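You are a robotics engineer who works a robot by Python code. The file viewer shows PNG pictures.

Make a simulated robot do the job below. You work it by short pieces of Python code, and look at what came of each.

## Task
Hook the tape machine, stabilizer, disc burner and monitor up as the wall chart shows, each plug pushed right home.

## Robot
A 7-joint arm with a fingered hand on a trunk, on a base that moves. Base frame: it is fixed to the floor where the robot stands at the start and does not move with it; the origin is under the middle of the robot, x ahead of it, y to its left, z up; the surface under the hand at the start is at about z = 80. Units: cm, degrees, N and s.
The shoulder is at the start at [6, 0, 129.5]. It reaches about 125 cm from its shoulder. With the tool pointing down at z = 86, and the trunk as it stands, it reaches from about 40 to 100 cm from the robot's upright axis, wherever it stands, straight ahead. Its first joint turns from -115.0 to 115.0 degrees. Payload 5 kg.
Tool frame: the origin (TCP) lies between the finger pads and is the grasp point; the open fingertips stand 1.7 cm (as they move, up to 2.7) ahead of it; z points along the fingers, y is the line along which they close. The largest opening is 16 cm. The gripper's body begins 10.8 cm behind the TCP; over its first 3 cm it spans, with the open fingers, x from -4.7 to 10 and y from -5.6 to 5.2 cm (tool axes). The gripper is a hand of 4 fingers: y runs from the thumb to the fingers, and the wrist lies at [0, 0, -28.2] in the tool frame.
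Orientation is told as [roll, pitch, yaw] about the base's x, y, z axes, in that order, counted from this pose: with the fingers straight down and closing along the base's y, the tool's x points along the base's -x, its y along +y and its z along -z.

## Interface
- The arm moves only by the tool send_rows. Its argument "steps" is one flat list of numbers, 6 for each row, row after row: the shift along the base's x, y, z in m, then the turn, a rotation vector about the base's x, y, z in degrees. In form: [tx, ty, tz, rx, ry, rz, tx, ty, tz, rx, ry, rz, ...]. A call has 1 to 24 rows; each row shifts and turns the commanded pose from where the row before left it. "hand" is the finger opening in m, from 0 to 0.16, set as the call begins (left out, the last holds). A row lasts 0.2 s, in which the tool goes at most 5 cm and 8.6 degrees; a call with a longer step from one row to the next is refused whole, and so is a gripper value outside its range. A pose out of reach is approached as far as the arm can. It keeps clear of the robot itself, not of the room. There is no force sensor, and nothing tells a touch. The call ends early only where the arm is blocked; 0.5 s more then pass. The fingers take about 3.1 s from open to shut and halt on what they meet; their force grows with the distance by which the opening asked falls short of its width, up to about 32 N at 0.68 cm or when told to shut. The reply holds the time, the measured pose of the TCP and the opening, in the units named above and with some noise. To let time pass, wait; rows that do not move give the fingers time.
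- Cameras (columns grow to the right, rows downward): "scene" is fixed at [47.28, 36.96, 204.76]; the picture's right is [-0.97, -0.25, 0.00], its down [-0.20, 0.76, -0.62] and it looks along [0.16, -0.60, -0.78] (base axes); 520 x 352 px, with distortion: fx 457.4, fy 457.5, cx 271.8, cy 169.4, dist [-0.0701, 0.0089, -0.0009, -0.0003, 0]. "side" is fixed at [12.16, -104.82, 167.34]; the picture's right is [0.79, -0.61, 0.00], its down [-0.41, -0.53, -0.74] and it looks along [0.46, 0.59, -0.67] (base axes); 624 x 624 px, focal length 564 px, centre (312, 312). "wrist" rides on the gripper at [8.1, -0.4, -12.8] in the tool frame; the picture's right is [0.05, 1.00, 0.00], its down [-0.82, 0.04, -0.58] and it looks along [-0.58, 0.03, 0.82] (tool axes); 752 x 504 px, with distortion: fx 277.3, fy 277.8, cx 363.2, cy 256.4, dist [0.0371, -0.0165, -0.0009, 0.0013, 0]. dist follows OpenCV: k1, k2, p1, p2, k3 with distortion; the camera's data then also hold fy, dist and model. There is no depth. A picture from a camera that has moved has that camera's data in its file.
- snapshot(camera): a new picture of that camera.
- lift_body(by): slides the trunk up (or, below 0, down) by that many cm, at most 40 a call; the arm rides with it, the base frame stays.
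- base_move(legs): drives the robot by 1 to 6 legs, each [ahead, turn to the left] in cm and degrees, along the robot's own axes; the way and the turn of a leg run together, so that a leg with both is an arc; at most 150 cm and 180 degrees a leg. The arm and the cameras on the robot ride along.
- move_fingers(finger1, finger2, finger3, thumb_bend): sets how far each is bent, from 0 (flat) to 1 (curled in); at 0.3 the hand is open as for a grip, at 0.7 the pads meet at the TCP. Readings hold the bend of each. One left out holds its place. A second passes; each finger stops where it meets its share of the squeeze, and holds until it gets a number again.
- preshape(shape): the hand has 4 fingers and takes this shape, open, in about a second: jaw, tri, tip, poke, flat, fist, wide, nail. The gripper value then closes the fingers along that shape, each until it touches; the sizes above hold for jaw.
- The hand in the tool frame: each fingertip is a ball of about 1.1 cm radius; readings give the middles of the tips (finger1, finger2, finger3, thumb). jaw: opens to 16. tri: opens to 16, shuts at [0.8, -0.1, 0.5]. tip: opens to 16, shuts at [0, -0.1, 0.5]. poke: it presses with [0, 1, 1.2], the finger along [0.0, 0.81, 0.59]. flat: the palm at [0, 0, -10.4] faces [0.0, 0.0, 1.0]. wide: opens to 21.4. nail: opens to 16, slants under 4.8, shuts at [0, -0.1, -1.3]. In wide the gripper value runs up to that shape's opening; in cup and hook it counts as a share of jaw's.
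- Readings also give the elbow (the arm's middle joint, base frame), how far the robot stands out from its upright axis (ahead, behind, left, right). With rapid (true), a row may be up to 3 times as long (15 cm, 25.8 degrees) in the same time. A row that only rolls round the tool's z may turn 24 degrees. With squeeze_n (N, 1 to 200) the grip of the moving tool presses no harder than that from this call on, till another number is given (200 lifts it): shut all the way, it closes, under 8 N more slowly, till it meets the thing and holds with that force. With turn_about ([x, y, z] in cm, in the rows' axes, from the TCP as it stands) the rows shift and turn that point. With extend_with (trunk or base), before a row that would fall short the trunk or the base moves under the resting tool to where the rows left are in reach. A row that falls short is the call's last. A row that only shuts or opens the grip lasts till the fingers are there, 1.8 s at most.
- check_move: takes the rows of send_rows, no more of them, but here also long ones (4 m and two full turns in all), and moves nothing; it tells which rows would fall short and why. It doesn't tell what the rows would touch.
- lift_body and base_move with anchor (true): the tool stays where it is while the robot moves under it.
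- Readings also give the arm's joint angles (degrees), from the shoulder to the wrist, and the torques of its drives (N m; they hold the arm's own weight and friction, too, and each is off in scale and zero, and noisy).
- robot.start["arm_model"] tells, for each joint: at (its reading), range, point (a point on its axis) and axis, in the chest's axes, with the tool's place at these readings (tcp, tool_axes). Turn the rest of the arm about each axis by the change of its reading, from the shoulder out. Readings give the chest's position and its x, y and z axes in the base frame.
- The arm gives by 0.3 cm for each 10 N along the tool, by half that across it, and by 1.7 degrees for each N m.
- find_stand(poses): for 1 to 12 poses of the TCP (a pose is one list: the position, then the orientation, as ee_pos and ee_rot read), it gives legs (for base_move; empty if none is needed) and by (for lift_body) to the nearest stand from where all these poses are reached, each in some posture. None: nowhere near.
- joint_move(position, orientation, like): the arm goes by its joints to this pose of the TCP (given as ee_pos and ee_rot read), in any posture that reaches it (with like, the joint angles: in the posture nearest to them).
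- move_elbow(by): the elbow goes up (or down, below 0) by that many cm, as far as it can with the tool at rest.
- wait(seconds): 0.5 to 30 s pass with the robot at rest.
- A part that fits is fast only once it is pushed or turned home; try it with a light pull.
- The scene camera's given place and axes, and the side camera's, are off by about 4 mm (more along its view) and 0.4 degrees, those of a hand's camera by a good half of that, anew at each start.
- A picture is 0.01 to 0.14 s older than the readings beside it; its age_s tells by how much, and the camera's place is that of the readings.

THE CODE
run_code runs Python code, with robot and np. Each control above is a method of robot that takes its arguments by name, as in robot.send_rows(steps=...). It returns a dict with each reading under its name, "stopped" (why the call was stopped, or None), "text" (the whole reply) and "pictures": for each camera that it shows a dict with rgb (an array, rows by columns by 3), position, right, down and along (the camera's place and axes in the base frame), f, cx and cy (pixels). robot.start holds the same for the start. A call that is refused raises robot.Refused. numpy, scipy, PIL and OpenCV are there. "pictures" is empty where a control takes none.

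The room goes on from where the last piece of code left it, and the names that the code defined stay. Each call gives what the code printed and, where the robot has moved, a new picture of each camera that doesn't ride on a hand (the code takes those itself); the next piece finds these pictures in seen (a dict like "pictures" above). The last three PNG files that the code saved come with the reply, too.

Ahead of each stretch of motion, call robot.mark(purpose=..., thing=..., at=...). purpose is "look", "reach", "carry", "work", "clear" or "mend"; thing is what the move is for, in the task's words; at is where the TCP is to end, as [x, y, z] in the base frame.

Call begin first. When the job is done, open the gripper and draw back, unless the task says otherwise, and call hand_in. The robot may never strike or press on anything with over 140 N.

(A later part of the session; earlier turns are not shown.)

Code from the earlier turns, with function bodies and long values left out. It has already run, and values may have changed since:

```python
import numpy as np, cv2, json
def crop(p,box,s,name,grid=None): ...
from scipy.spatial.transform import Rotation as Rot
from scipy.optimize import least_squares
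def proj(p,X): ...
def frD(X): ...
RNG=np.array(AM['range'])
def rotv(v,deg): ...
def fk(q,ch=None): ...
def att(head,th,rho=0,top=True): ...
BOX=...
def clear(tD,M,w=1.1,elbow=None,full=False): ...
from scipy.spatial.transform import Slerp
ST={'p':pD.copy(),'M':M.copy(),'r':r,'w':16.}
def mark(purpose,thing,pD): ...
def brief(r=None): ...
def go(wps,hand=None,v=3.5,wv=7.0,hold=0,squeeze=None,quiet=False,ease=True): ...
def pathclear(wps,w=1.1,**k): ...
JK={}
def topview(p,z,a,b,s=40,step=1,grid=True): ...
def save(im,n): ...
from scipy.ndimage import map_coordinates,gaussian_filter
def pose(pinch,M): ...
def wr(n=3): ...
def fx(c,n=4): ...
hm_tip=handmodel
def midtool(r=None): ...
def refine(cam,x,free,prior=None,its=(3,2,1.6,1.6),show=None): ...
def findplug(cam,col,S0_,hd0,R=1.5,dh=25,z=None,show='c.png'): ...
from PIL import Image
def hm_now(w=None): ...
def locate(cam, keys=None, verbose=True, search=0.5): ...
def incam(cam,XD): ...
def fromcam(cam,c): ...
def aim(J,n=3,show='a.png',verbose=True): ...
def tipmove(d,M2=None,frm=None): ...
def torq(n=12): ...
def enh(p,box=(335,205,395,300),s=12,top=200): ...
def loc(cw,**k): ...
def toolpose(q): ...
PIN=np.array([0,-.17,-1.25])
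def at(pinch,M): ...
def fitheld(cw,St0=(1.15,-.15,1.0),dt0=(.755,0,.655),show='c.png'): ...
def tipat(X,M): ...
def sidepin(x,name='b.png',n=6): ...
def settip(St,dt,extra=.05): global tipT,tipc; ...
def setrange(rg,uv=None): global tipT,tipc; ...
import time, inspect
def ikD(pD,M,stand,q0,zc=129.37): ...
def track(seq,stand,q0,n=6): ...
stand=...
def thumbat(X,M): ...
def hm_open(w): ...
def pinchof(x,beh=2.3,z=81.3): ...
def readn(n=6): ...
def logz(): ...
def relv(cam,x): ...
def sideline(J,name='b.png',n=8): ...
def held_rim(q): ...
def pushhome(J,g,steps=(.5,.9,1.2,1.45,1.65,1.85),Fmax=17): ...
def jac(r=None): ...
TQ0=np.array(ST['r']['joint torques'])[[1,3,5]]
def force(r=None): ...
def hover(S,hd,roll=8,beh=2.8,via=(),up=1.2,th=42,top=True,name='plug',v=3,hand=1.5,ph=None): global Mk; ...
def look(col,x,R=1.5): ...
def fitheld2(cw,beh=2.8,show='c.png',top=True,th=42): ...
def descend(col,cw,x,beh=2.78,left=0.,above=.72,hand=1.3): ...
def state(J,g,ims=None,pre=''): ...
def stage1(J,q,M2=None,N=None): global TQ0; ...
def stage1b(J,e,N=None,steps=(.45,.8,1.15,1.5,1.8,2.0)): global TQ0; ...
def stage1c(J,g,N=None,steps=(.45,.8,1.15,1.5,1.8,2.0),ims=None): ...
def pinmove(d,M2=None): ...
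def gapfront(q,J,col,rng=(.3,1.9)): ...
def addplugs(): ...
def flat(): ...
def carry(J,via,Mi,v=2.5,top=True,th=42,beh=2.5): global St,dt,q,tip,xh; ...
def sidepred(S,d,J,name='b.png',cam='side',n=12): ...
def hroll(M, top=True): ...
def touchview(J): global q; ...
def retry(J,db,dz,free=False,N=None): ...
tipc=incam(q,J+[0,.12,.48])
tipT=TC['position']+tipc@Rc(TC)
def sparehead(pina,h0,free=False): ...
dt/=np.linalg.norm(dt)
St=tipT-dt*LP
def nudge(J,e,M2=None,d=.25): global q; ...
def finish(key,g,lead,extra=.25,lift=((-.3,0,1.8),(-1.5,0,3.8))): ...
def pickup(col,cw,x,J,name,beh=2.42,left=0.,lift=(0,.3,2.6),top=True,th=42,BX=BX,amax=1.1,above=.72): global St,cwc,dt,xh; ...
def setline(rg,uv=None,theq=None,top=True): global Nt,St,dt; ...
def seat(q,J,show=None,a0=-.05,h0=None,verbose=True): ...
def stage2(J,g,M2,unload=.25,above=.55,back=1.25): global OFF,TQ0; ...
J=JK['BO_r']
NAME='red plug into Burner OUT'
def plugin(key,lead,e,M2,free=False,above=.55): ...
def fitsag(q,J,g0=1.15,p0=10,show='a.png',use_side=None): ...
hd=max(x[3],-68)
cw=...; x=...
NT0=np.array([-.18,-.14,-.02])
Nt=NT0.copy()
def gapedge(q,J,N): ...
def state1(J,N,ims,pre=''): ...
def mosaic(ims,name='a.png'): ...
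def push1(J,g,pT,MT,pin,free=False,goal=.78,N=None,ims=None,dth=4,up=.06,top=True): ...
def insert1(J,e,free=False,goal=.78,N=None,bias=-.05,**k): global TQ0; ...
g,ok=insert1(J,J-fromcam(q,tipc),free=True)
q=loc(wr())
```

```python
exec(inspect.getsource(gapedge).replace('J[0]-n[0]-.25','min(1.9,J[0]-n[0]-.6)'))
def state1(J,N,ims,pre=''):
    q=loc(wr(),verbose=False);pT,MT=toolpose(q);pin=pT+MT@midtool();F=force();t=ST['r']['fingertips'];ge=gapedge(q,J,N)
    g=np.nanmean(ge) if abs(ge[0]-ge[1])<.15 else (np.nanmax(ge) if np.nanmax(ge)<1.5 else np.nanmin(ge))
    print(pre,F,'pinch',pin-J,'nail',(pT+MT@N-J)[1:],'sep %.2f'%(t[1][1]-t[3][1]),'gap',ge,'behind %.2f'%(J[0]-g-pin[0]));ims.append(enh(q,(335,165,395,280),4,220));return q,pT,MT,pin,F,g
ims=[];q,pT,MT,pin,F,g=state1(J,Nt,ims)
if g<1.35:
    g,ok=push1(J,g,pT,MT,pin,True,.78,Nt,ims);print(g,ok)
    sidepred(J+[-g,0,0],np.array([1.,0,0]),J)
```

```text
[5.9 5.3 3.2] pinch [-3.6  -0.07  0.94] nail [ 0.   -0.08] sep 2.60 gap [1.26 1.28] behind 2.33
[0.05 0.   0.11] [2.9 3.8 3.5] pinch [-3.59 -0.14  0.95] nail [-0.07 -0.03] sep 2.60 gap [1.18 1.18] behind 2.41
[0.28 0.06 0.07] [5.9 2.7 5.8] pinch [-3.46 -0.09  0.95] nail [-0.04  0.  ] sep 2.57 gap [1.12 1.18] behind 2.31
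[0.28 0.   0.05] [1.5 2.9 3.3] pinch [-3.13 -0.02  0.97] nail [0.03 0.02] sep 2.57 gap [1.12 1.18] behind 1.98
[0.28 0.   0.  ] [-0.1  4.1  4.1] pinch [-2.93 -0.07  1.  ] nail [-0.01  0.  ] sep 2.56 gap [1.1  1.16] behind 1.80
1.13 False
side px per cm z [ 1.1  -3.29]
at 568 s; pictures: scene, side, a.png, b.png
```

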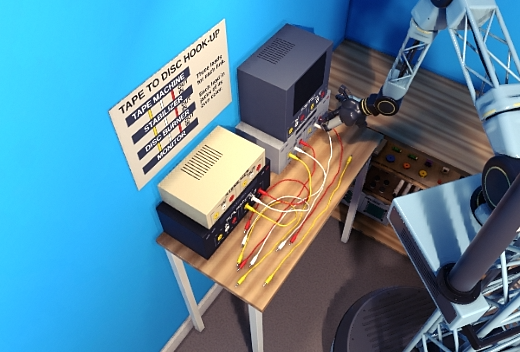

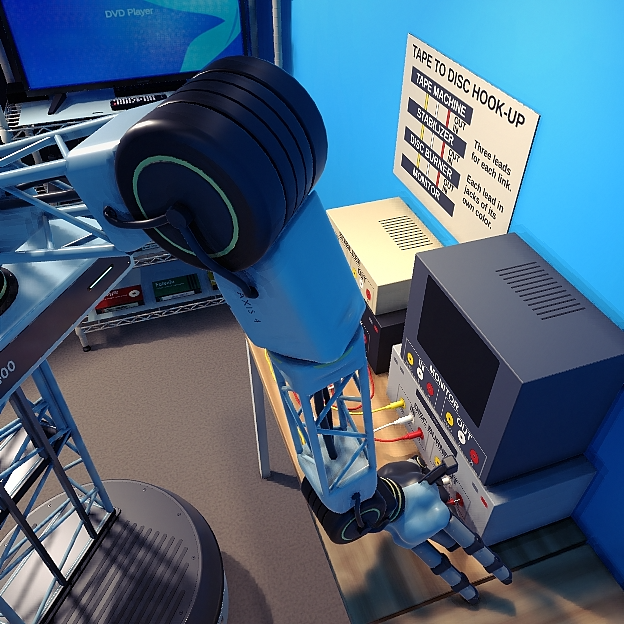

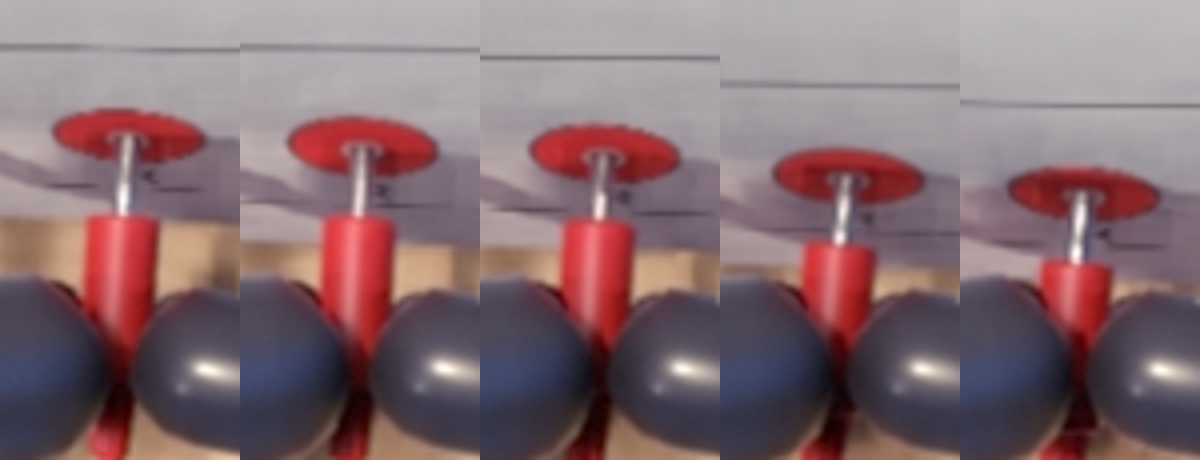

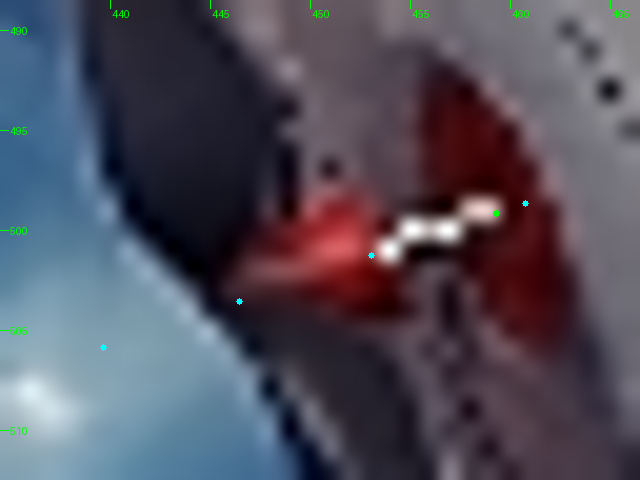

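```python
import inspect
ims=[]
q,pT,MT,pin,F,g=state1(J,Nt,ims,'now')
print(hroll(ST['M']),ST['p'],Nt,tipT,dt)
brief()
save(np.hstack([enh(q,(325,165,405,285),6,220),]),'a.png')
sideline(J,'b.png',12)
crop(fx('side',4),(250,150,560,420),3,'c.png')
```

```text
now [-0.1  4.1  4.1] pinch [-2.94 -0.07  1.  ] nail [-0.01  0.  ] sep 2.56 gap [1.1  1.16] behind 1.81
[ 2. 47. -8.] [ -2.08 -28.92  84.57] [-0.15 -0.14 -0.13] [ 2.16 -0.04  1.95] [0.74 0.03 0.67]
t 568.1 tcp [ -2.21 -29.16  84.64] err [-0.13 -0.24  0.07] rot err [ 0.21  0.28 -0.32] w 12.78 stop None
  q [7.7, 62.3, 6.5, 112.3, -53.2, -39.3, 102.4] tq [-2.54, -45.31, 6.67, -6.05, 0.2, -2.19, -0.14] 
  tips [[2.98, 12.58, -1.52], [-0.02, 1.03, -1.22], [-3.05, 12.62, -1.5], [0.06, -1.53, -1.58]] bend [0.01, 0.74, 0.0, 0.86]
at 568 s; pictures: a.png, b.png, c.png
```

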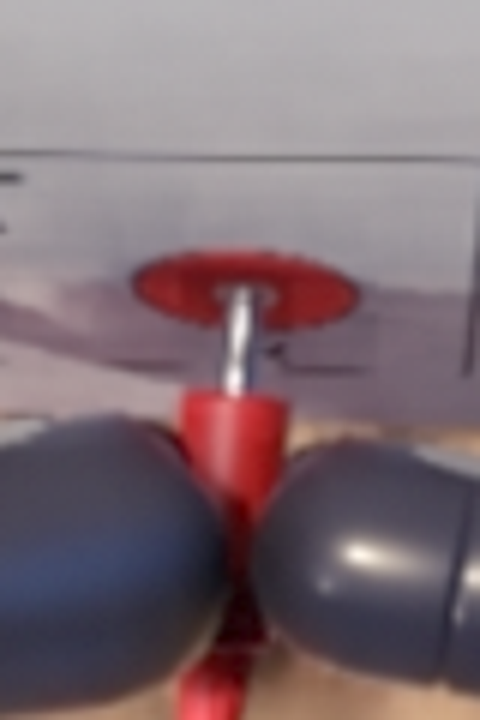

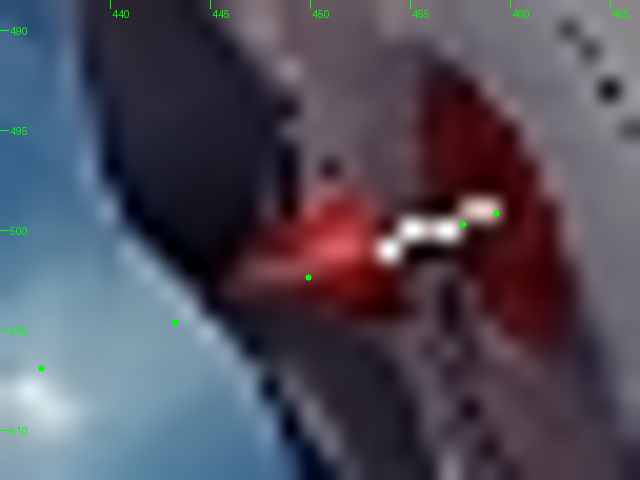

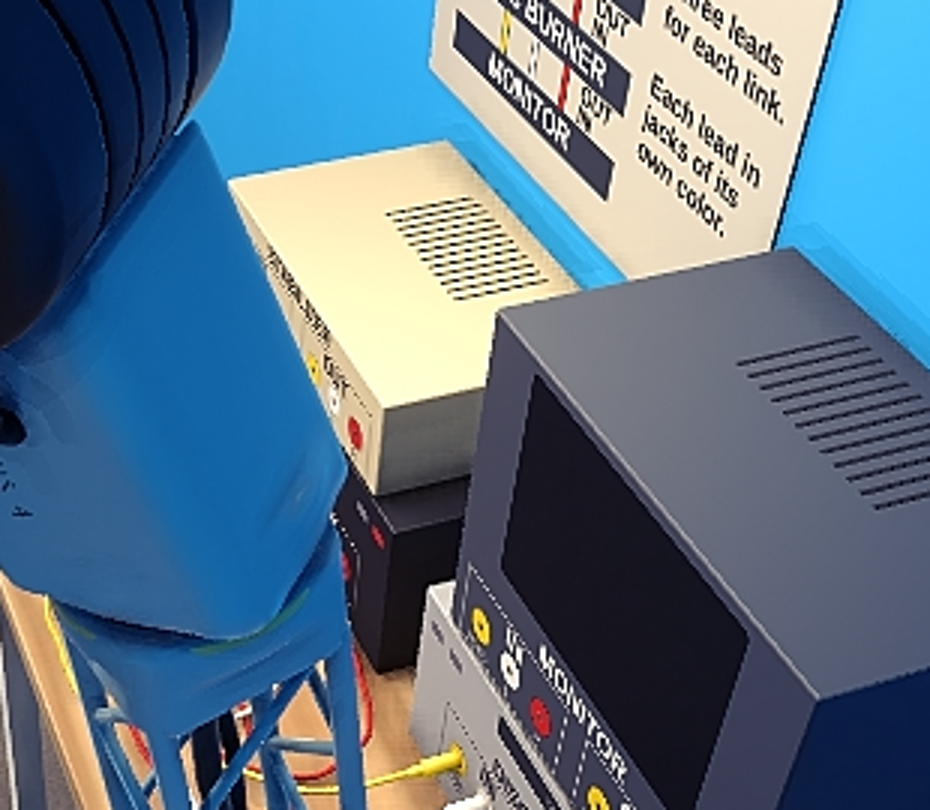

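```python
M=att(2,52,-8);N=Nt
tgt=(ST['p']+ST['M']@N+[-.05,0,.14]-M@N,M)
print(clear(tgt[0],M,w=.3))
mark('work',NAME,ST['p']+[.5,0,0])
ims=[]
go([tgt],v=.2,wv=1.5,quiet=True)
q,pT,MT,pin,F,g=state1(J,N,ims,'tilt')
go([(ST['p']+[.25,0,0],M)],v=.2,wv=1.5,quiet=True)
q,pT,MT,pin,F,g=state1(J,N,ims,'push')
mosaic(ims);sideline(J,'b.png',12)
```

```text
[('thumb/BO_w', 0.1), ('f3/table', 0.3), ('f2/burn', 1.4)]
tilt [3.8 0.4 3.4] pinch [-3.03 -0.06  1.12] nail [-0.01  0.2 ] sep 2.56 gap [1.16 1.16] behind 1.87
push [6.2 1.5 4.9] pinch [-2.78 -0.09  1.15] nail [-0.04  0.23] sep 2.56 gap [1.14 1.2 ] behind 1.61
at 570 s; pictures: scene, side, a.png, b.png
```

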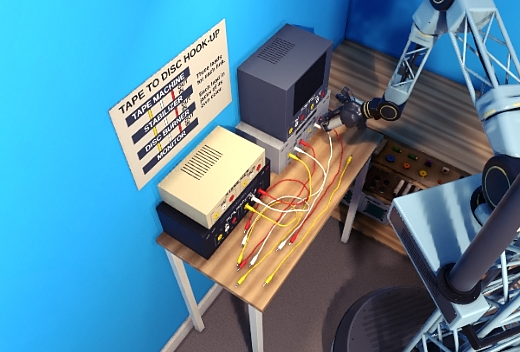

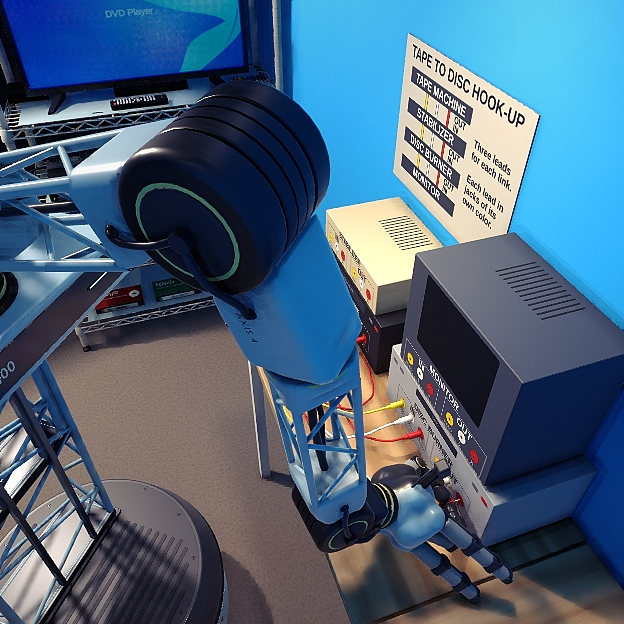

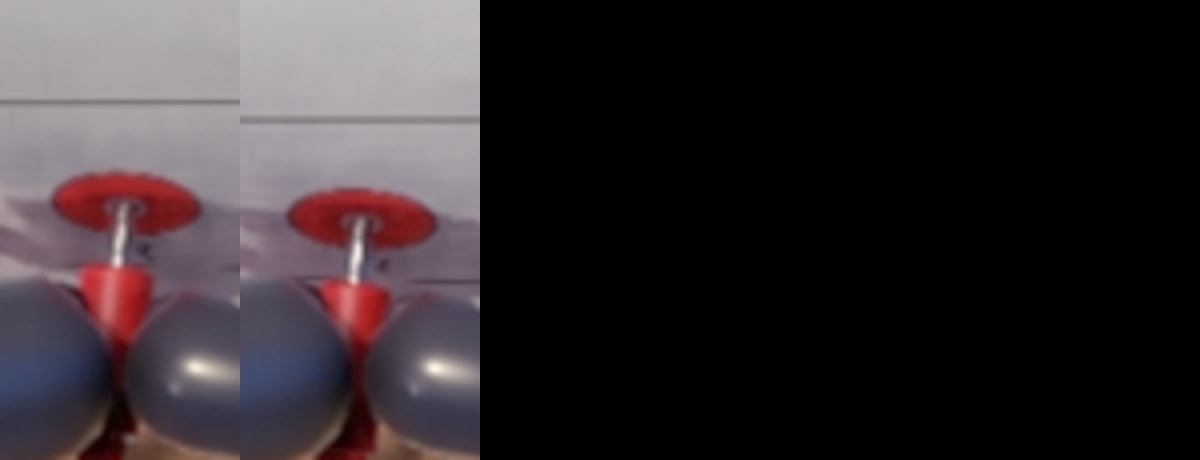

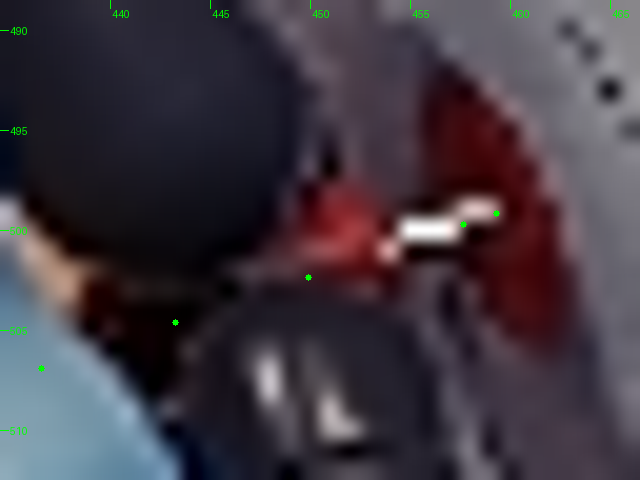

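```python
cw=wr(4);crop(cw,(200,130,540,440),3,'a.png',20)
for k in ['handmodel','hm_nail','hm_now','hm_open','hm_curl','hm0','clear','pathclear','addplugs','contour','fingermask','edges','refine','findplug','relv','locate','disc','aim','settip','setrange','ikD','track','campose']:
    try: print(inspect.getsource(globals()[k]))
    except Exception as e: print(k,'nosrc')
print(BOX,PIN,RNG)
```

```text
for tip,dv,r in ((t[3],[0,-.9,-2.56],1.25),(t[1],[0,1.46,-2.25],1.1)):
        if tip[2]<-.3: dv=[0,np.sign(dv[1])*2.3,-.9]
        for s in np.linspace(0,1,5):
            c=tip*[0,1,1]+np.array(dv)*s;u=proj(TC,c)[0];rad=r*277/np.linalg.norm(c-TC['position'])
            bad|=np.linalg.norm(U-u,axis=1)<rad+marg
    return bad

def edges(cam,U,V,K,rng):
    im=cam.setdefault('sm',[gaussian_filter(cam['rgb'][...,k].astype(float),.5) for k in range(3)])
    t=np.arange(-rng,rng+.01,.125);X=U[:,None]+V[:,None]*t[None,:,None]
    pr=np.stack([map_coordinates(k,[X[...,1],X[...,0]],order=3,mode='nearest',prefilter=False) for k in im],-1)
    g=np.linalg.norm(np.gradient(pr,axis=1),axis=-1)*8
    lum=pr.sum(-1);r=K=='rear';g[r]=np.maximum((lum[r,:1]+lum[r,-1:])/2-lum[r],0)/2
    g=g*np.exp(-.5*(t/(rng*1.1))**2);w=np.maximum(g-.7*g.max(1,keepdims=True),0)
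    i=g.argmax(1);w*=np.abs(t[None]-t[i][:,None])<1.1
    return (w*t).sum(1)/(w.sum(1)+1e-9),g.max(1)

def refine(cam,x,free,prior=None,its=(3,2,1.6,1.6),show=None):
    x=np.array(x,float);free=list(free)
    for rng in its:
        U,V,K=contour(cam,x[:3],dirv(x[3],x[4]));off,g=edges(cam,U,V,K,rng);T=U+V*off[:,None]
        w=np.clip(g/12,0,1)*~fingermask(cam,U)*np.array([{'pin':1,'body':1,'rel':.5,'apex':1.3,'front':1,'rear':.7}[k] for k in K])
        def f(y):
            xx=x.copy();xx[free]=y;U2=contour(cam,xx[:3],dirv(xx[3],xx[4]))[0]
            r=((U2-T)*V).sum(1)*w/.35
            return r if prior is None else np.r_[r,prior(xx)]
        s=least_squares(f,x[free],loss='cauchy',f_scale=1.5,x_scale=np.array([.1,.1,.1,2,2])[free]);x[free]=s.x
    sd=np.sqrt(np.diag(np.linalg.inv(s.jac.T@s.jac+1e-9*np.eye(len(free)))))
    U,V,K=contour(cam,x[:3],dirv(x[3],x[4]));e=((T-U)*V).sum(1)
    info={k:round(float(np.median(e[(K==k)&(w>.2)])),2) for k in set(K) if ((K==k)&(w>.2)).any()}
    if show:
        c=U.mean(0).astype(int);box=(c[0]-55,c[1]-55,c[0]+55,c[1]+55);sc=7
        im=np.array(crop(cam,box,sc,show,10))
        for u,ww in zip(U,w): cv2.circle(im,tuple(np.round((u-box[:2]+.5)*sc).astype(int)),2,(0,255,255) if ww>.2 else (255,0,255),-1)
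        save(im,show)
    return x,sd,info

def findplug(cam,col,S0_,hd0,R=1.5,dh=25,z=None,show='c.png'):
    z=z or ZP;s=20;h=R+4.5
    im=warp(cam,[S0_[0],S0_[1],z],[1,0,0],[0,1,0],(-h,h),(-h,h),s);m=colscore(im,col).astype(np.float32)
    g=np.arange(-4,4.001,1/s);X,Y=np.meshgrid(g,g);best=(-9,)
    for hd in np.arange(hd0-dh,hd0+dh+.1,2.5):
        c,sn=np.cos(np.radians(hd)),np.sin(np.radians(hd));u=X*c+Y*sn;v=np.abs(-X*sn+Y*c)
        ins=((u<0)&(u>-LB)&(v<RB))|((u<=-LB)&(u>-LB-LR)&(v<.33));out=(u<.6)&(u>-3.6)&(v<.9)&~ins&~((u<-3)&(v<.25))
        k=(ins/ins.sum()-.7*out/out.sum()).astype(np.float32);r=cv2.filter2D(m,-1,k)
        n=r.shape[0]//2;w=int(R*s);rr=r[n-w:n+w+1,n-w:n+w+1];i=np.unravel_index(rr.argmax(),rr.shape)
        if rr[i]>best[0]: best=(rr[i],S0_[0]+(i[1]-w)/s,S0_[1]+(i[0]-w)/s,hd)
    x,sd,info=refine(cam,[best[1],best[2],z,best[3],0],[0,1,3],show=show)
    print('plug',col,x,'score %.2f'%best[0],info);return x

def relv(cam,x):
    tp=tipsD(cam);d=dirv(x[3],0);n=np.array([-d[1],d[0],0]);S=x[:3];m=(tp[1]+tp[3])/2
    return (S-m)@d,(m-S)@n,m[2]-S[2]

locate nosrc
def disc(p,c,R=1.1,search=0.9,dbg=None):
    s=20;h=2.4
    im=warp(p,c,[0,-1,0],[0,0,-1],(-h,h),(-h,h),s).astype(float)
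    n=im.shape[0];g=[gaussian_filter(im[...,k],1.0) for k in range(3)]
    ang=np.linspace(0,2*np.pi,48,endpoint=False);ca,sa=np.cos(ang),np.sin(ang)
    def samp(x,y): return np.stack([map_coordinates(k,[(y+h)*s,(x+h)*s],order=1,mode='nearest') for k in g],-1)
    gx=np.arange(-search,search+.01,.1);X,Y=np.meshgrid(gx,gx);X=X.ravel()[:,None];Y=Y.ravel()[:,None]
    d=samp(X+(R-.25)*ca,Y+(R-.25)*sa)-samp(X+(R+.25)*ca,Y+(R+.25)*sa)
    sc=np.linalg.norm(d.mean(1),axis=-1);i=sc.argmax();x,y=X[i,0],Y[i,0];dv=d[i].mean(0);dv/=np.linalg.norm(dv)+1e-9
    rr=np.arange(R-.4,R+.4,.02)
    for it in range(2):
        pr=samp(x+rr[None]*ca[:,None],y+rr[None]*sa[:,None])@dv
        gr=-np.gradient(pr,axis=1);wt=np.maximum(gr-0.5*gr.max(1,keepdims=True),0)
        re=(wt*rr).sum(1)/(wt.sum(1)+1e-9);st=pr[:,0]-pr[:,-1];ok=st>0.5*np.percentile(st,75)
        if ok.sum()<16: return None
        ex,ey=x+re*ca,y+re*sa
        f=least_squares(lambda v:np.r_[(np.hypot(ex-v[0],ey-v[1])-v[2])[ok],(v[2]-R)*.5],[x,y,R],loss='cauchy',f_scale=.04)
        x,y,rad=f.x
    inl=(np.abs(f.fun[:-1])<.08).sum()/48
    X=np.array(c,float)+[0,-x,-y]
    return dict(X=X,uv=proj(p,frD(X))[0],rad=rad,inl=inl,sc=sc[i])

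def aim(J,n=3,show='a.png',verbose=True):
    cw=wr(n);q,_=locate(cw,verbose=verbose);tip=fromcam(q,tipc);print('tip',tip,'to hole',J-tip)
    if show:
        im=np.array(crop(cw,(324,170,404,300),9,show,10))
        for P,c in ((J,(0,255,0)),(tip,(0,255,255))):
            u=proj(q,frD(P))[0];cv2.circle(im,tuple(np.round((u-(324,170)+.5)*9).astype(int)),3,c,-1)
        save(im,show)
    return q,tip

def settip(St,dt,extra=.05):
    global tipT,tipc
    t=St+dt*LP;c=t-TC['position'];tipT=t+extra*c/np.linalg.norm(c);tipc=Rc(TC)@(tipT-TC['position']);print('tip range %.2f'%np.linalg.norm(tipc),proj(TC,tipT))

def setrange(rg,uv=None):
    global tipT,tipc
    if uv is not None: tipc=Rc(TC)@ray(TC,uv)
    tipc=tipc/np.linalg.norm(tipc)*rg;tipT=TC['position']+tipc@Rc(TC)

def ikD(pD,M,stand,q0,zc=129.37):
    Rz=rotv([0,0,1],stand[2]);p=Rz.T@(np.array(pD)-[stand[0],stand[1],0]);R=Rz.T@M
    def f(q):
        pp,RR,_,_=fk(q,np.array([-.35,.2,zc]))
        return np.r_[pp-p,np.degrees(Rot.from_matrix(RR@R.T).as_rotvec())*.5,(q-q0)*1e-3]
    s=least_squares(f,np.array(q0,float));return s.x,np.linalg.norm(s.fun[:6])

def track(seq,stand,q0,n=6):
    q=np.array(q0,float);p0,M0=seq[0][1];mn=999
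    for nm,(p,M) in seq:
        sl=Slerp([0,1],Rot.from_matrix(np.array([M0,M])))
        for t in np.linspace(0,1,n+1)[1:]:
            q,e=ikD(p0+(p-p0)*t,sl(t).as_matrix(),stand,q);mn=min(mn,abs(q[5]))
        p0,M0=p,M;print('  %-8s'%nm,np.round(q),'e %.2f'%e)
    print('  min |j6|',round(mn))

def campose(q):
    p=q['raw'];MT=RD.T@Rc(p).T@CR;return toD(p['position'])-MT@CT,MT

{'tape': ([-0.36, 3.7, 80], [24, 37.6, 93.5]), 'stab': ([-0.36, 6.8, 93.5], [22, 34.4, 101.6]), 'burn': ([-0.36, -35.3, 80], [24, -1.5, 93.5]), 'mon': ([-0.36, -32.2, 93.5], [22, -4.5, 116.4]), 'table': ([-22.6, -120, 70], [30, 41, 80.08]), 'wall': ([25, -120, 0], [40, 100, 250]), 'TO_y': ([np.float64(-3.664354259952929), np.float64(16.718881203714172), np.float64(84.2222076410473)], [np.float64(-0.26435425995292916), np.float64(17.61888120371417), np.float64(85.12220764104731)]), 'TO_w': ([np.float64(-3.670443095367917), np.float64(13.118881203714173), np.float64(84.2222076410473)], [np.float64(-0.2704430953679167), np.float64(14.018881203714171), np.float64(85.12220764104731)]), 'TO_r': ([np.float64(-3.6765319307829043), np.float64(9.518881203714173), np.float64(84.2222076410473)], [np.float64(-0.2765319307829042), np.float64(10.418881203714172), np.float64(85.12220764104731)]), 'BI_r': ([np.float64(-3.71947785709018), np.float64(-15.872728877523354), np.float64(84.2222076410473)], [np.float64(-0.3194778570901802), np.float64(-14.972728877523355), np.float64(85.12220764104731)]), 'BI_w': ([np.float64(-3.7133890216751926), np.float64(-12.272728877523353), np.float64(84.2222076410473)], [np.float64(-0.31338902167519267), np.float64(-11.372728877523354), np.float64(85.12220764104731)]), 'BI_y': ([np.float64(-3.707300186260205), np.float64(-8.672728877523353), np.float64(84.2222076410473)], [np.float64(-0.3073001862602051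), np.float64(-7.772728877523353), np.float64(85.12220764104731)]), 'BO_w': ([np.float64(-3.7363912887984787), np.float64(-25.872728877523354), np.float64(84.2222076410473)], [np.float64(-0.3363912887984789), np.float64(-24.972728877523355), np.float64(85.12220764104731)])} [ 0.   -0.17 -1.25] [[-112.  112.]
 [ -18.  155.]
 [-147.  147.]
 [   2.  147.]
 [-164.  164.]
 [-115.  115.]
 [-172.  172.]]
at 570 s; pictures: a.png
```

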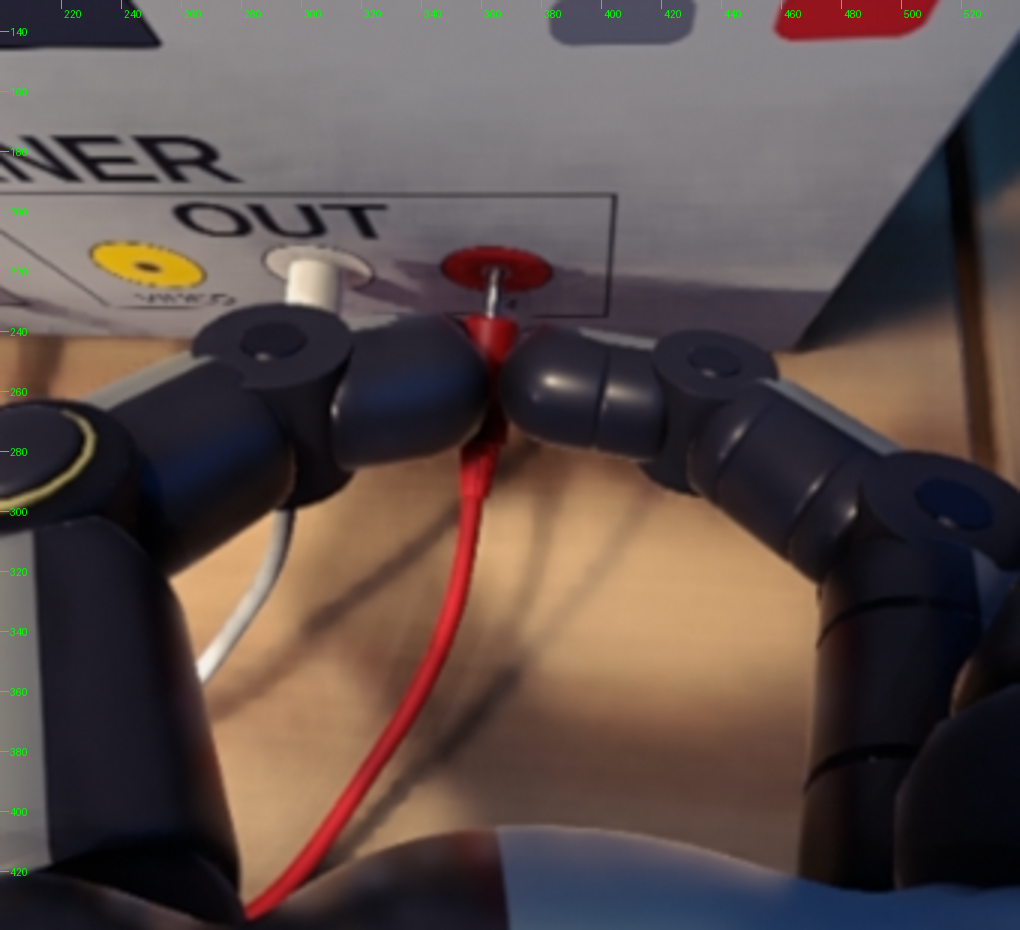

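```python
for n in ['cwc','cw0','cw1','cw2','cw3','cw4','cwa','cwb','cwd','cwe']:
    c=globals().get(n)
    if isinstance(c,dict) and 'rd' in c: print(n,c['rd']['clock'],c['rd']['fingertips'],c['rd']['bend'],c['rd']['grip_width'])
print(ST['r'].keys())
print({k:ST['r'][k] for k in ST['r'] if k not in('text','pictures')})
print(stand)
print({k:np.round(v,2) for k,v in hm_tip(1.5).items() if k not in('thumb','f2','f1','f3')}.keys())
import dis
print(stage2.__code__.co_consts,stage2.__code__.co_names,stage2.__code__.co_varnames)
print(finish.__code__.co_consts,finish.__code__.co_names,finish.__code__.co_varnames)
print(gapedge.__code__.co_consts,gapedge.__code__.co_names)
```

```text
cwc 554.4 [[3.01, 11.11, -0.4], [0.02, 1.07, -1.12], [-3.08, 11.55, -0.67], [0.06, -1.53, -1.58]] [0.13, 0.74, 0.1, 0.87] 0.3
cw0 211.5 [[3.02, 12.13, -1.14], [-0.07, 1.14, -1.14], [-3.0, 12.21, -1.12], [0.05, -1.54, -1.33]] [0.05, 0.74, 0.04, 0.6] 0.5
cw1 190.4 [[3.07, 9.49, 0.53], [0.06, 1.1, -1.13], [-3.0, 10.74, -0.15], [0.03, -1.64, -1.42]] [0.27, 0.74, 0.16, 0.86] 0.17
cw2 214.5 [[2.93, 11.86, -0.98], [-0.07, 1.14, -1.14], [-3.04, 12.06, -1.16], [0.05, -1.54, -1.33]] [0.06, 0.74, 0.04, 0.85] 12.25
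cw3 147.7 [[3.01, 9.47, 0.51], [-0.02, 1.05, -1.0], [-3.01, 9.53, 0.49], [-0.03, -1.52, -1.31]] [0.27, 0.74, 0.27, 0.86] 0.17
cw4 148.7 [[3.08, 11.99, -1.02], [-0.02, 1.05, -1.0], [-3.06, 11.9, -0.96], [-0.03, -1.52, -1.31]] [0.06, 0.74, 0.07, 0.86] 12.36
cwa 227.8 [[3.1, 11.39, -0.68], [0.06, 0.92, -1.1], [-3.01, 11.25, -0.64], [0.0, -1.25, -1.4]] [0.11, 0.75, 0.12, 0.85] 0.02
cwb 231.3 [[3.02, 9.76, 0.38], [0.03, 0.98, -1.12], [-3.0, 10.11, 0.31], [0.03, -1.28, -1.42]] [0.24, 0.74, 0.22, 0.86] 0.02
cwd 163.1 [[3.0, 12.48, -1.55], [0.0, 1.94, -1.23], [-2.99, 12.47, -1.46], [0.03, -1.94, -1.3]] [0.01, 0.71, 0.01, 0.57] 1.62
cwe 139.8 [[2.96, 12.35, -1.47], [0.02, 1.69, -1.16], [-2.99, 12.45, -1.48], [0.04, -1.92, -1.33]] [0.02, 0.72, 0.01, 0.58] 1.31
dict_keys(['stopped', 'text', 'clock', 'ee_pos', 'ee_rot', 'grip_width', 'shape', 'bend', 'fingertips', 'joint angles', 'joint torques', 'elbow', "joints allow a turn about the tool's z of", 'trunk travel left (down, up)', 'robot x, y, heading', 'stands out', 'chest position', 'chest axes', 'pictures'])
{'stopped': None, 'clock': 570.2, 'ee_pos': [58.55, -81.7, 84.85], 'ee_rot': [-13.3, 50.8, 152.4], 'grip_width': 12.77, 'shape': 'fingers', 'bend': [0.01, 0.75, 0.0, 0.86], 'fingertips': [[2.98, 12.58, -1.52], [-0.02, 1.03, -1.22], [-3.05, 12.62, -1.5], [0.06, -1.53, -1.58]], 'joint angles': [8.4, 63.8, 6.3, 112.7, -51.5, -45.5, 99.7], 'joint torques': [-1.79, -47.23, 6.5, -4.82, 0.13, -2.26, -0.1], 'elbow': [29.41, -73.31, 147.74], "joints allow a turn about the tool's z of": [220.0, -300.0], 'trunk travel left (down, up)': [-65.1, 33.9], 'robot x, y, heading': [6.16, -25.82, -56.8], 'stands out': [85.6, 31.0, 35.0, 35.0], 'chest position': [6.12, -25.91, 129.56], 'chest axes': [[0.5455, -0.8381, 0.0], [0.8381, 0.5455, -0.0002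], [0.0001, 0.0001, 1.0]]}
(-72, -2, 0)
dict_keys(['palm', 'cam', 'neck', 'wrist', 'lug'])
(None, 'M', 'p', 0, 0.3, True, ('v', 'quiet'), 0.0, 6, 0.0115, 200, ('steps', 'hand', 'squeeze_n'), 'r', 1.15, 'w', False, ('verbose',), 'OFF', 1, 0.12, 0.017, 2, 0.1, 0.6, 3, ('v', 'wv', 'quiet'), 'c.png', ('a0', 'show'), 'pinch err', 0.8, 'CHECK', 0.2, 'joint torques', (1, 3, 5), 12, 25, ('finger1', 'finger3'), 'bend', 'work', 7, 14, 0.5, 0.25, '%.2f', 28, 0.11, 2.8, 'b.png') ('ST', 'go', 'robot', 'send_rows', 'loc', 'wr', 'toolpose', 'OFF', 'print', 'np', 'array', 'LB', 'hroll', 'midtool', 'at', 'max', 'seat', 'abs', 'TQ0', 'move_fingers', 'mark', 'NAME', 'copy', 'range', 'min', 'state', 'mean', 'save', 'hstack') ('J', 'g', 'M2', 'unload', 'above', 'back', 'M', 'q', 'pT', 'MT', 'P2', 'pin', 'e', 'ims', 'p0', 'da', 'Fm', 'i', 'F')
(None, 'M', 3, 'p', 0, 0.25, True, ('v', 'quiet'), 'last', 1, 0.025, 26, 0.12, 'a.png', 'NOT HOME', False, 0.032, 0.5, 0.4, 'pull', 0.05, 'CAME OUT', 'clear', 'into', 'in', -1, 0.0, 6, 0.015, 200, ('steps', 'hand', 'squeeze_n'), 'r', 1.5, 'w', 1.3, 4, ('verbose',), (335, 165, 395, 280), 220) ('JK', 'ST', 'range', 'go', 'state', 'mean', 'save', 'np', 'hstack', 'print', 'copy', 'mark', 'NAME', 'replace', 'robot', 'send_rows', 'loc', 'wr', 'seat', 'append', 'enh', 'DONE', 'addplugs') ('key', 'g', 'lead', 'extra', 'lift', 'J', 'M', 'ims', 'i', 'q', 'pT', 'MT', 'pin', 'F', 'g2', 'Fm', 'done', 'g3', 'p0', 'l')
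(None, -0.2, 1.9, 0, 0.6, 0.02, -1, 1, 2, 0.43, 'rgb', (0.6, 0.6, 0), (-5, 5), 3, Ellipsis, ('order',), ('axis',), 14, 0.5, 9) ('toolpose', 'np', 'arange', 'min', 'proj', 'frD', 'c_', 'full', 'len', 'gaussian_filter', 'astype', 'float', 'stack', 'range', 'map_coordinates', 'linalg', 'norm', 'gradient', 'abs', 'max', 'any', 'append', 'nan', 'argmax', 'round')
at 570 s; pictures: none, as the robot has not moved
```

```python
cs=fx('scene',8)
save(topview(cs,80.4,(-26,2),(-42,44),s=14,step=5),'a.png') if not isinstance(topview(cs,80.4,(-26,2),(-42,44),s=14,step=5),type(None)) else None
stand=(-69.4,6.9,-38)
q0=ST['r']['joint angles']
for key in ['BO_r','BO_y','MI_y']:
    J_=JK[key]
    for th in (15,20,28):
        for h,ro in ((3.5,6),(3.5,0),(3.5,-3),(5,3)):
            M=att(h,th,ro,False);p=pose(J_+[-3.3,0,.9],M)[0]
            print(key,th,h,ro,clear(p,M,w=.3,full=True)[:5])
```

```text
BO_r 15 3.5 6 [('lug/mon', -0.1), ('f3/burn', 0.1), ('f2/BO_w', 0.2), ('f3/mon', 1.3), ('palm/mon', 1.6)]
BO_r 15 3.5 0 [('f2/BO_w', -0.1), ('lug/mon', -0.0), ('f3/burn', 0.1), ('f3/BI_r', 0.4), ('palm/mon', 1.4)]
BO_r 15 3.5 -3 [('f3/BI_r', -0.3), ('f2/BO_w', -0.3), ('lug/mon', 0.0), ('f3/burn', 0.1), ('palm/mon', 1.4)]
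BO_r 15 5 3 [('lug/mon', -0.1), ('f2/BO_w', 0.0), ('f3/burn', 0.4), ('f3/BI_r', 1.1), ('palm/mon', 1.4)]
BO_r 20 3.5 6 [('f2/BO_w', 0.2), ('f3/burn', 0.2), ('lug/mon', 1.4), ('f3/mon', 1.8), ('f3/BI_r', 2.0)]
BO_r 20 3.5 0 [('f2/BO_w', -0.1), ('f3/burn', 0.2), ('f3/BI_r', 0.6), ('lug/mon', 1.6), ('thumb/burn', 2.1)]
BO_r 20 3.5 -3 [('f2/BO_w', -0.3), ('f3/BI_r', -0.0), ('f3/burn', 0.2), ('lug/mon', 1.6), ('thumb/burn', 2.1)]
BO_r 20 5 3 [('f2/BO_w', 0.0), ('f3/burn', 0.5), ('f3/BI_r', 1.3), ('lug/mon', 1.5), ('thumb/burn', 2.0)]
BO_r 28 3.5 6 [('f2/BO_w', 0.2), ('f3/burn', 0.4), ('thumb/burn', 2.1), ('f2/burn', 2.2), ('f3/BI_r', 2.4)]
BO_r 28 3.5 0 [('f2/BO_w', -0.1), ('f3/burn', 0.4), ('f3/BI_r', 1.0), ('thumb/burn', 2.1), ('f2/burn', 2.2)]
BO_r 28 3.5 -3 [('f2/BO_w', -0.3), ('f3/BI_r', 0.3), ('f3/burn', 0.4), ('thumb/burn', 2.1), ('f2/burn', 2.2)]
BO_r 28 5 3 [('f2/BO_w', 0.0), ('f3/burn', 0.7), ('f3/BI_r', 1.7), ('thumb/burn', 2.1), ('f2/burn', 2.3)]
BO_y 15 3.5 6 [('thumb/BO_w', -0.3), ('lug/mon', -0.2), ('f3/burn', 0.1), ('f3/mon', 1.3), ('palm/mon', 1.3)]
BO_y 15 3.5 0 [('lug/mon', -0.0), ('thumb/BO_w', 0.1), ('f3/burn', 0.1), ('f3/BI_y', 0.4), ('f2/BI_r', 1.4)]
BO_y 15 3.5 -3 [('f3/BI_y', -0.3), ('lug/mon', 0.0), ('f3/burn', 0.1), ('thumb/BO_w', 0.2), ('f2/BI_r', 1.2)]
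BO_y 15 5 3 [('lug/mon', -0.1), ('thumb/BO_w', -0.1), ('f3/burn', 0.4), ('f3/BI_y', 1.1), ('palm/mon', 1.3)]
BO_y 20 3.5 6 [('thumb/BO_w', -0.3), ('f3/burn', 0.2), ('lug/mon', 1.4), ('f2/BI_r', 1.6), ('f3/mon', 1.8)]
BO_y 20 3.5 0 [('thumb/BO_w', 0.1), ('f3/burn', 0.2), ('f3/BI_y', 0.6), ('f2/BI_r', 1.4), ('lug/mon', 1.6)]
BO_y 20 3.5 -3 [('f3/BI_y', -0.0), ('f3/burn', 0.2), ('thumb/BO_w', 0.2), ('f2/BI_r', 1.2), ('f3/BI_w', 1.6)]
BO_y 20 5 3 [('thumb/BO_w', -0.1), ('f3/burn', 0.5), ('f3/BI_y', 1.3), ('lug/mon', 1.5), ('f2/BI_r', 1.5)]
BO_y 28 3.5 6 [('thumb/BO_w', -0.3), ('f3/burn', 0.4), ('f2/BI_r', 1.6), ('thumb/burn', 2.1), ('f2/burn', 2.2)]
BO_y 28 3.5 0 [('thumb/BO_w', 0.0), ('f3/burn', 0.4), ('f3/BI_y', 1.0), ('f2/BI_r', 1.4), ('thumb/burn', 2.1)]
BO_y 28 3.5 -3 [('thumb/BO_w', 0.1), ('f3/BI_y', 0.3), ('f3/burn', 0.4), ('f2/BI_r', 1.2), ('f3/BI_w', 1.8)]
BO_y 28 5 3 [('thumb/BO_w', -0.2), ('f3/burn', 0.7), ('f2/BI_r', 1.5), ('f3/BI_y', 1.7), ('thumb/burn', 2.1)]
MI_y 15 3.5 6 [('lug/mon', -0.2), ('palm/mon', 1.3), ('f3/stab', 1.4), ('f3/mon', 1.9), ('thumb/mon', 2.0)]
MI_y 15 3.5 0 [('lug/mon', -0.1), ('f3/stab', 1.3), ('palm/mon', 1.4), ('thumb/mon', 2.0), ('f3/mon', 2.2)]
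MI_y 15 3.5 -3 [('lug/mon', -0.0), ('f3/stab', 1.2), ('palm/mon', 1.4), ('thumb/mon', 2.0), ('f2/mon', 2.2)]
MI_y 15 5 3 [('lug/mon', -0.1), ('palm/mon', 1.2), ('f3/stab', 1.5), ('thumb/mon', 1.9), ('f3/mon', 2.1)]
MI_y 20 3.5 6 [('lug/mon', 1.4), ('f3/stab', 1.5), ('thumb/mon', 2.1), ('f2/mon', 2.2), ('palm/mon', 2.3)]
MI_y 20 3.5 0 [('f3/stab', 1.3), ('lug/mon', 1.5), ('thumb/mon', 2.1), ('f2/mon', 2.2), ('palm/mon', 2.4)]
MI_y 20 3.5 -3 [('f3/stab', 1.3), ('lug/mon', 1.6), ('thumb/mon', 2.1), ('f2/mon', 2.2), ('palm/mon', 2.4)]
MI_y 20 5 3 [('lug/mon', 1.5), ('f3/stab', 1.5), ('thumb/mon', 2.0), ('palm/mon', 2.2), ('f2/mon', 2.3)]
MI_y 28 3.5 6 [('f3/stab', 1.7), ('thumb/mon', 2.1), ('f2/mon', 2.2), ('f3/mon', 3.8), ('thumb/burn', 3.8)]
MI_y 28 3.5 0 [('f3/stab', 1.5), ('thumb/mon', 2.1), ('f2/mon', 2.2), ('thumb/burn', 3.9), ('f2/burn', 3.9)]
MI_y 28 3.5 -3 [('f3/stab', 1.4), ('thumb/mon', 2.1), ('f2/mon', 2.2), ('f2/burn', 3.9), ('thumb/burn', 3.9)]
MI_y 28 5 3 [('f3/stab', 1.7), ('thumb/mon', 2.0), ('f2/mon', 2.2), ('palm/mon', 3.9), ('thumb/burn', 3.9)]
at 570 s; pictures: a.png
```

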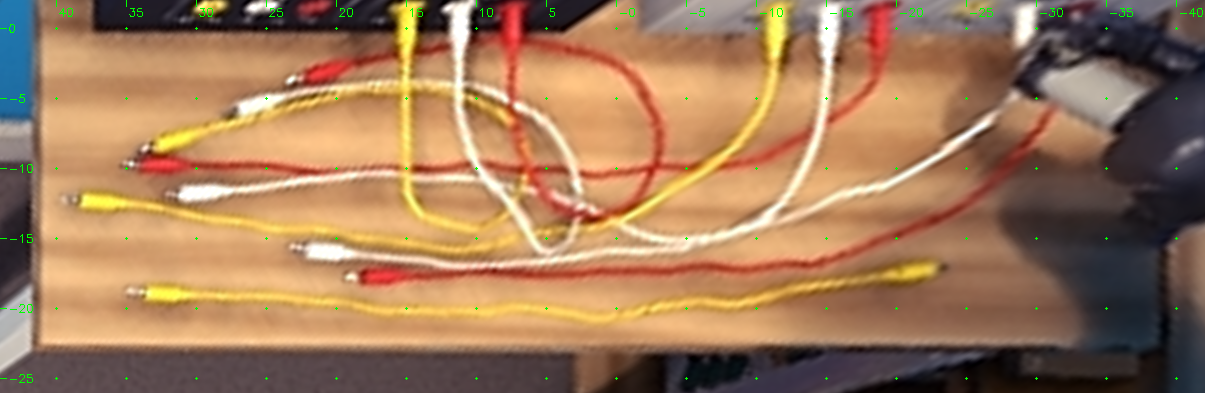

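```python
def attc(camdir,lean,th,rho=0):
    # camera direction (deg), direction in which the fingers lean, lean angle
    M=att(camdir,0,0,True);ax=rotv([0,0,1],lean)@np.array([0,-1.,0]);return rotv(ax,th)@M
q0=np.array(ST['r']['joint angles'])
print(ikD(ST['p'],ST['M'],stand,q0))
Ms=att(-35,44,8)
seq=[('now',(ST['p'],ST['M'])),('set',pose([-12,-30,81.5],Ms)),('up',pose([-13.5,-29,86],att(-45,35,5))),
 ('mid',pose([-14,-29,88],attc(-125,-35,25))),('hover',pose([-12,-30,84],att(-35,20,6,False))),('ins',pose(J+[-3.5,0,.9],att(3.5,20,6,False))),
 ('9R',pose([-17.5,-20,81.5],att(-84,20,6,False))),('BO_y',pose(JK['BO_y']+[-3.5,0,.9],att(3.5,20,0,False))),
 ('mid',pose([-20,10,90],att(45,20,6,False))),('9L',pose([-19,31.5,81.5],att(90,20,6,False))),('MI',pose(JK['MI_y']+[-3.5,0,.9],att(3.5,20,6,False)))]
track(seq,stand,q0,n=10)
```

```text
(array([  8.69,  64.04,   6.15, 112.2 , -52.12, -45.69,  99.7 ]), np.float64(3.689994399177459e-06))
  now      [  9.  64.   6. 112. -52. -46. 100.] e 0.00
  set      [-12.  65.  -3. 124.  12. -53.  84.] e 0.00
  up       [-14.  55.  -2. 126.  24. -36.  85.] e 0.00
  mid      [ 18.  55.  26. 126.  37. -28. 133.] e 0.00
  hover    [ 36.  71.  46. 118.  58. -35. 187.] e 0.00
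  ins      [ 32.  71.  47. 104. 101. -24. 111.] e 0.00
  9R       [ 35.  89.  58. 126.  54. -77. 238.] e 0.00
  BO_y     [ 27.  70.  47. 112.  73. -29. 142.] e 0.00
  mid      [ 15.  69.  54. 138.  64. -32. 139.] e 0.00
  9L       [-16.  77.  49. 119.  90. -27.  89.] e 0.00
  MI       [ 22.  58.  55. 122.  87. -28. 148.] e 0.00
  min |j6| 16
at 570 s; pictures: none, as the robot has not moved
```

```python
def ikD2(pD,M,stand,q0,zc=129.5,j3=3):
    Rz=rotv([0,0,1],stand[2]);p=Rz.T@(np.array(pD)-[stand[0],stand[1],0]);R=Rz.T@M
    def f(q):
        pp,RR,_,_=fk(q,np.array([-.35,.2,zc]))
        return np.r_[pp-p,np.degrees(Rot.from_matrix(RR@R.T).as_rotvec())*.5,(q-q0)*1e-3,(q[2]-j3)*.02]
    s=least_squares(f,np.array(q0,float));return s.x,np.linalg.norm(s.fun[:6])
def track2(seq,stand,q0,n=8,zc=129.5):
    q=np.array(q0,float);p0,M0=seq[0][1]
    for nm,(p,M) in seq:
        sl=Slerp([0,1],Rot.from_matrix(np.array([M0,M])));mn=999
        for t in np.linspace(0,1,n+1)[1:]:
            q,e=ikD2(p0+(p-p0)*t,sl(t).as_matrix(),stand,q,zc);mn=min(mn,abs(q[5]))
        p0,M0=p,M;print('  %-8s'%nm,np.round(q),'e %.2f'%e,'min|j6| %.0f'%mn)
seq=[('now',(ST['p'],ST['M'])),('set',pose([-12,-30,81.5],Ms)),('up',pose([-15,-30,86],att(-20,35,5))),
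 ('mid',pose([-17,-30,88],attc(55,-25,28))),('hover',pose([-12,-30,84],att(-35,20,6,False))),('ins',pose(J+[-3.5,0,.9],att(3.5,20,6,False))),
 ('9R',pose([-17.5,-20,81.5],att(-84,20,6,False))),('BO_y',pose(JK['BO_y']+[-3.5,0,.9],att(3.5,20,0,False))),
 ('mid',pose([-20,10,90],att(45,20,6,False))),('9L',pose([-19,31.5,81.5],att(90,20,6,False))),('MI',pose(JK['MI_y']+[-3.5,0,.9],att(3.5,20,6,False))),
 ('3L',pose([-12,31.5,81.5],att(100,20,6,False))),('SI',pose(JK['SI_y']+[-3.5,0,.9],att(3.5,20,6,False))),('SO',pose(JK['SO_r']+[-3.5,0,.9],att(3.5,20,6,False)))]
track2(seq,stand,q0)
```

```text
now      [  6.  64.   3. 112. -52. -48. 102.] e 0.00 min|j6| 48
  set      [ -7.  65.   3. 124.  14. -54.  78.] e 0.00 min|j6| 48
  up       [  1.  56.   3. 128.  -7. -39.  76.] e 0.00 min|j6| 39
  mid      [  3.  51.   3. 129. -10. -27.   5.] e 0.00 min|j6| 27
  hover    [ -1.  55.   3. 118. -16. -14. -74.] e 0.00 min|j6| 14
  ins      [  -1.   57.    3.  104. -113.  -16.  -13.] e 0.00 min|j6| 11
  9R       [-17.  57.   3. 126.  47. -25. -72.] e 0.00 min|j6| 11
  BO_y     [ -9.  55.   3. 112. -61.  -9. -59.] e 0.00 min|j6| 9
  mid      [-32.  46.   3. 138. -54. -21. -85.] e 0.00 min|j6| 11
  9L       [-56.  58.   3. 119. -96. -18. -62.] e 0.00 min|j6| 18
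  MI       [-20.  40.   3. 122. -98. -10.  -9.] e 0.00 min|j6| 10
  3L       [ -54.   60.    3.  107. -130.  -24.  -39.] e 0.00 min|j6| 13
  SI       [-61.  42.   3. 117. -76.   4.   7.] e 0.00 min|j6| 2
  SO       [ -39.   39.    3.  124. -229.    5.  140.] e 0.00 min|j6| 2
at 570 s; pictures: none, as the robot has not moved
```

```python
for zc in (145,152):
    print(zc);track2(seq[2:],stand,[1,70,3,120,-7,-45,76],zc=zc)
print(robot.start['arm_model']['point'],robot.start['arm_model']['axis'])
```

```text
145
  up       [  2.  75.   3. 116.  -6. -46.  74.] e 0.00 min|j6| 46
  mid      [  3.  70.   3. 118.  -8. -35.   2.] e 0.00 min|j6| 35
  hover    [ -1.  73.   3. 107. -10. -20. -81.] e 0.00 min|j6| 20
  ins      [ -1.  74.   3.  94. -90. -14. -37.] e 0.00 min|j6| 13
  9R       [-16.  76.   3. 113.  38. -30. -63.] e 0.00 min|j6| 14
  BO_y     [ -9.  72.   3. 102. -34. -13. -88.] e 0.00 min|j6| 13
  mid      [ -32.   67.    3.  128.  -36.  -28. -105.] e 0.00 min|j6| 16
  9L       [-56.  76.   3. 107. -79. -18. -82.] e 0.00 min|j6| 18
  MI       [-19.  58.   3. 116. -44. -14. -65.] e 0.00 min|j6| 14
  3L       [ -54.   77.    3.   95. -121.  -21.  -50.] e 0.00 min|j6| 16
  SI       [-61.  59.   3. 111.  20. -11. -89.] e 0.00 min|j6| 11
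  SO       [-39.  57.   3. 118. -13. -16. -77.] e 0.00 min|j6| 12
152
  up       [  2.  83.   3. 109.  -6. -47.  74.] e 0.00 min|j6| 47
  mid      [  3.  78.   3. 112.  -8. -37.   1.] e 0.00 min|j6| 37
  hover    [ -1.  81.   3. 100. -10. -21. -82.] e 0.00 min|j6| 21
  ins      [ -1.  81.   3.  88. -86. -14. -42.] e 0.00 min|j6| 14
  9R       [-16.  84.   3. 106.  37. -30. -62.] e 0.00 min|j6| 14
  BO_y     [ -9.  80.   3.  96. -32. -15. -91.] e 0.00 min|j6| 15
  mid      [ -32.   75.    3.  122.  -34.  -30. -108.] e 0.00 min|j6| 17
  9L       [-56.  84.   3.  99. -77. -18. -84.] e 0.00 min|j6| 18
  MI       [-19.  66.   3. 111. -36. -17. -74.] e 0.00 min|j6| 17
  3L       [ -54.   85.    3.   88. -120.  -20.  -51.] e 0.00 min|j6| 18
  SI       [-60.  67.   3. 107.  16. -14. -85.] e 0.00 min|j6| 14
  SO       [-39.  66.   3. 114. -11. -20. -80.] e 0.00 min|j6| 16
[[6.0, 0.02, -9.99], [6.0, 0.02, 0.01], [7.76, -7.91, 12.59], [14.33, -29.24, 39.81], [23.28, -41.05, 35.74], [41.06, -61.11, 19.52], [41.07, -61.11, 12.52]] [[0.0, -0.0002, -1.0], [0.9762, 0.2167, 0.0], [0.1176, -0.5295, 0.8401], [0.8124, 0.5378, 0.2253], [0.5675, -0.6402, -0.5179], [0.7486, 0.663, 0.0008], [0.001, 0.0, -1.0]]
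at 570 s; pictures: none, as the robot has not moved
```

```python
p0=ST['p'].copy();M=ST['M'];Ms=att(-20,46,8)
P=np.array([-9.6,-31.4,81.62])
wp=[(p0+[-1.0,0,-.1],M),at([-6.5,-30.2,85.0],att(-8,48,2)),at(P+[0,0,1.0],Ms),at(P,Ms)]
print(pathclear(wp,w=.3))
mark('mend',"lead 8's red plug: lay it down to grip it anew",wp[-1][0])
go(wp,v=1.2,wv=4,quiet=True);logz()
cw=wr(4);crop(cw,(300,170,430,330),5,'a.png',10)
x,_,info=refine(cw,[*(toolpose(cw)[0]+toolpose(cw)[1]@(St-dt*.8)),-20,0],[0,1,3],its=(6,4,2,1.6),show='b.png');print(x,info)
```

```text
(7, [('f3/table', -0.1), ('thumb/table', -0.1), ('f2/table', 0.1), ('thumb/BO_w', 0.3), ('f2/burn', 2.5), ('thumb/burn', 2.5)])
err [ 0.09 -0.01  0.38] rot [ 0.22 -0.12 -0.45] tq [-42.42  -0.98   0.12  -1.39] z f/t 81.85 81.8 tips [ 0.03  0.95 -1.19] [ 0.06 -1.53 -1.58] w 12.77
[ -8.28 -32.03  80.84 -21.4    0.  ] {'body': -0.98, 'rear': -1.34, 'apex': -0.77, 'rel': -0.31, 'pin': 0.16, 'front': 0.04}
at 573 s; pictures: scene, side, a.png, b.png
```

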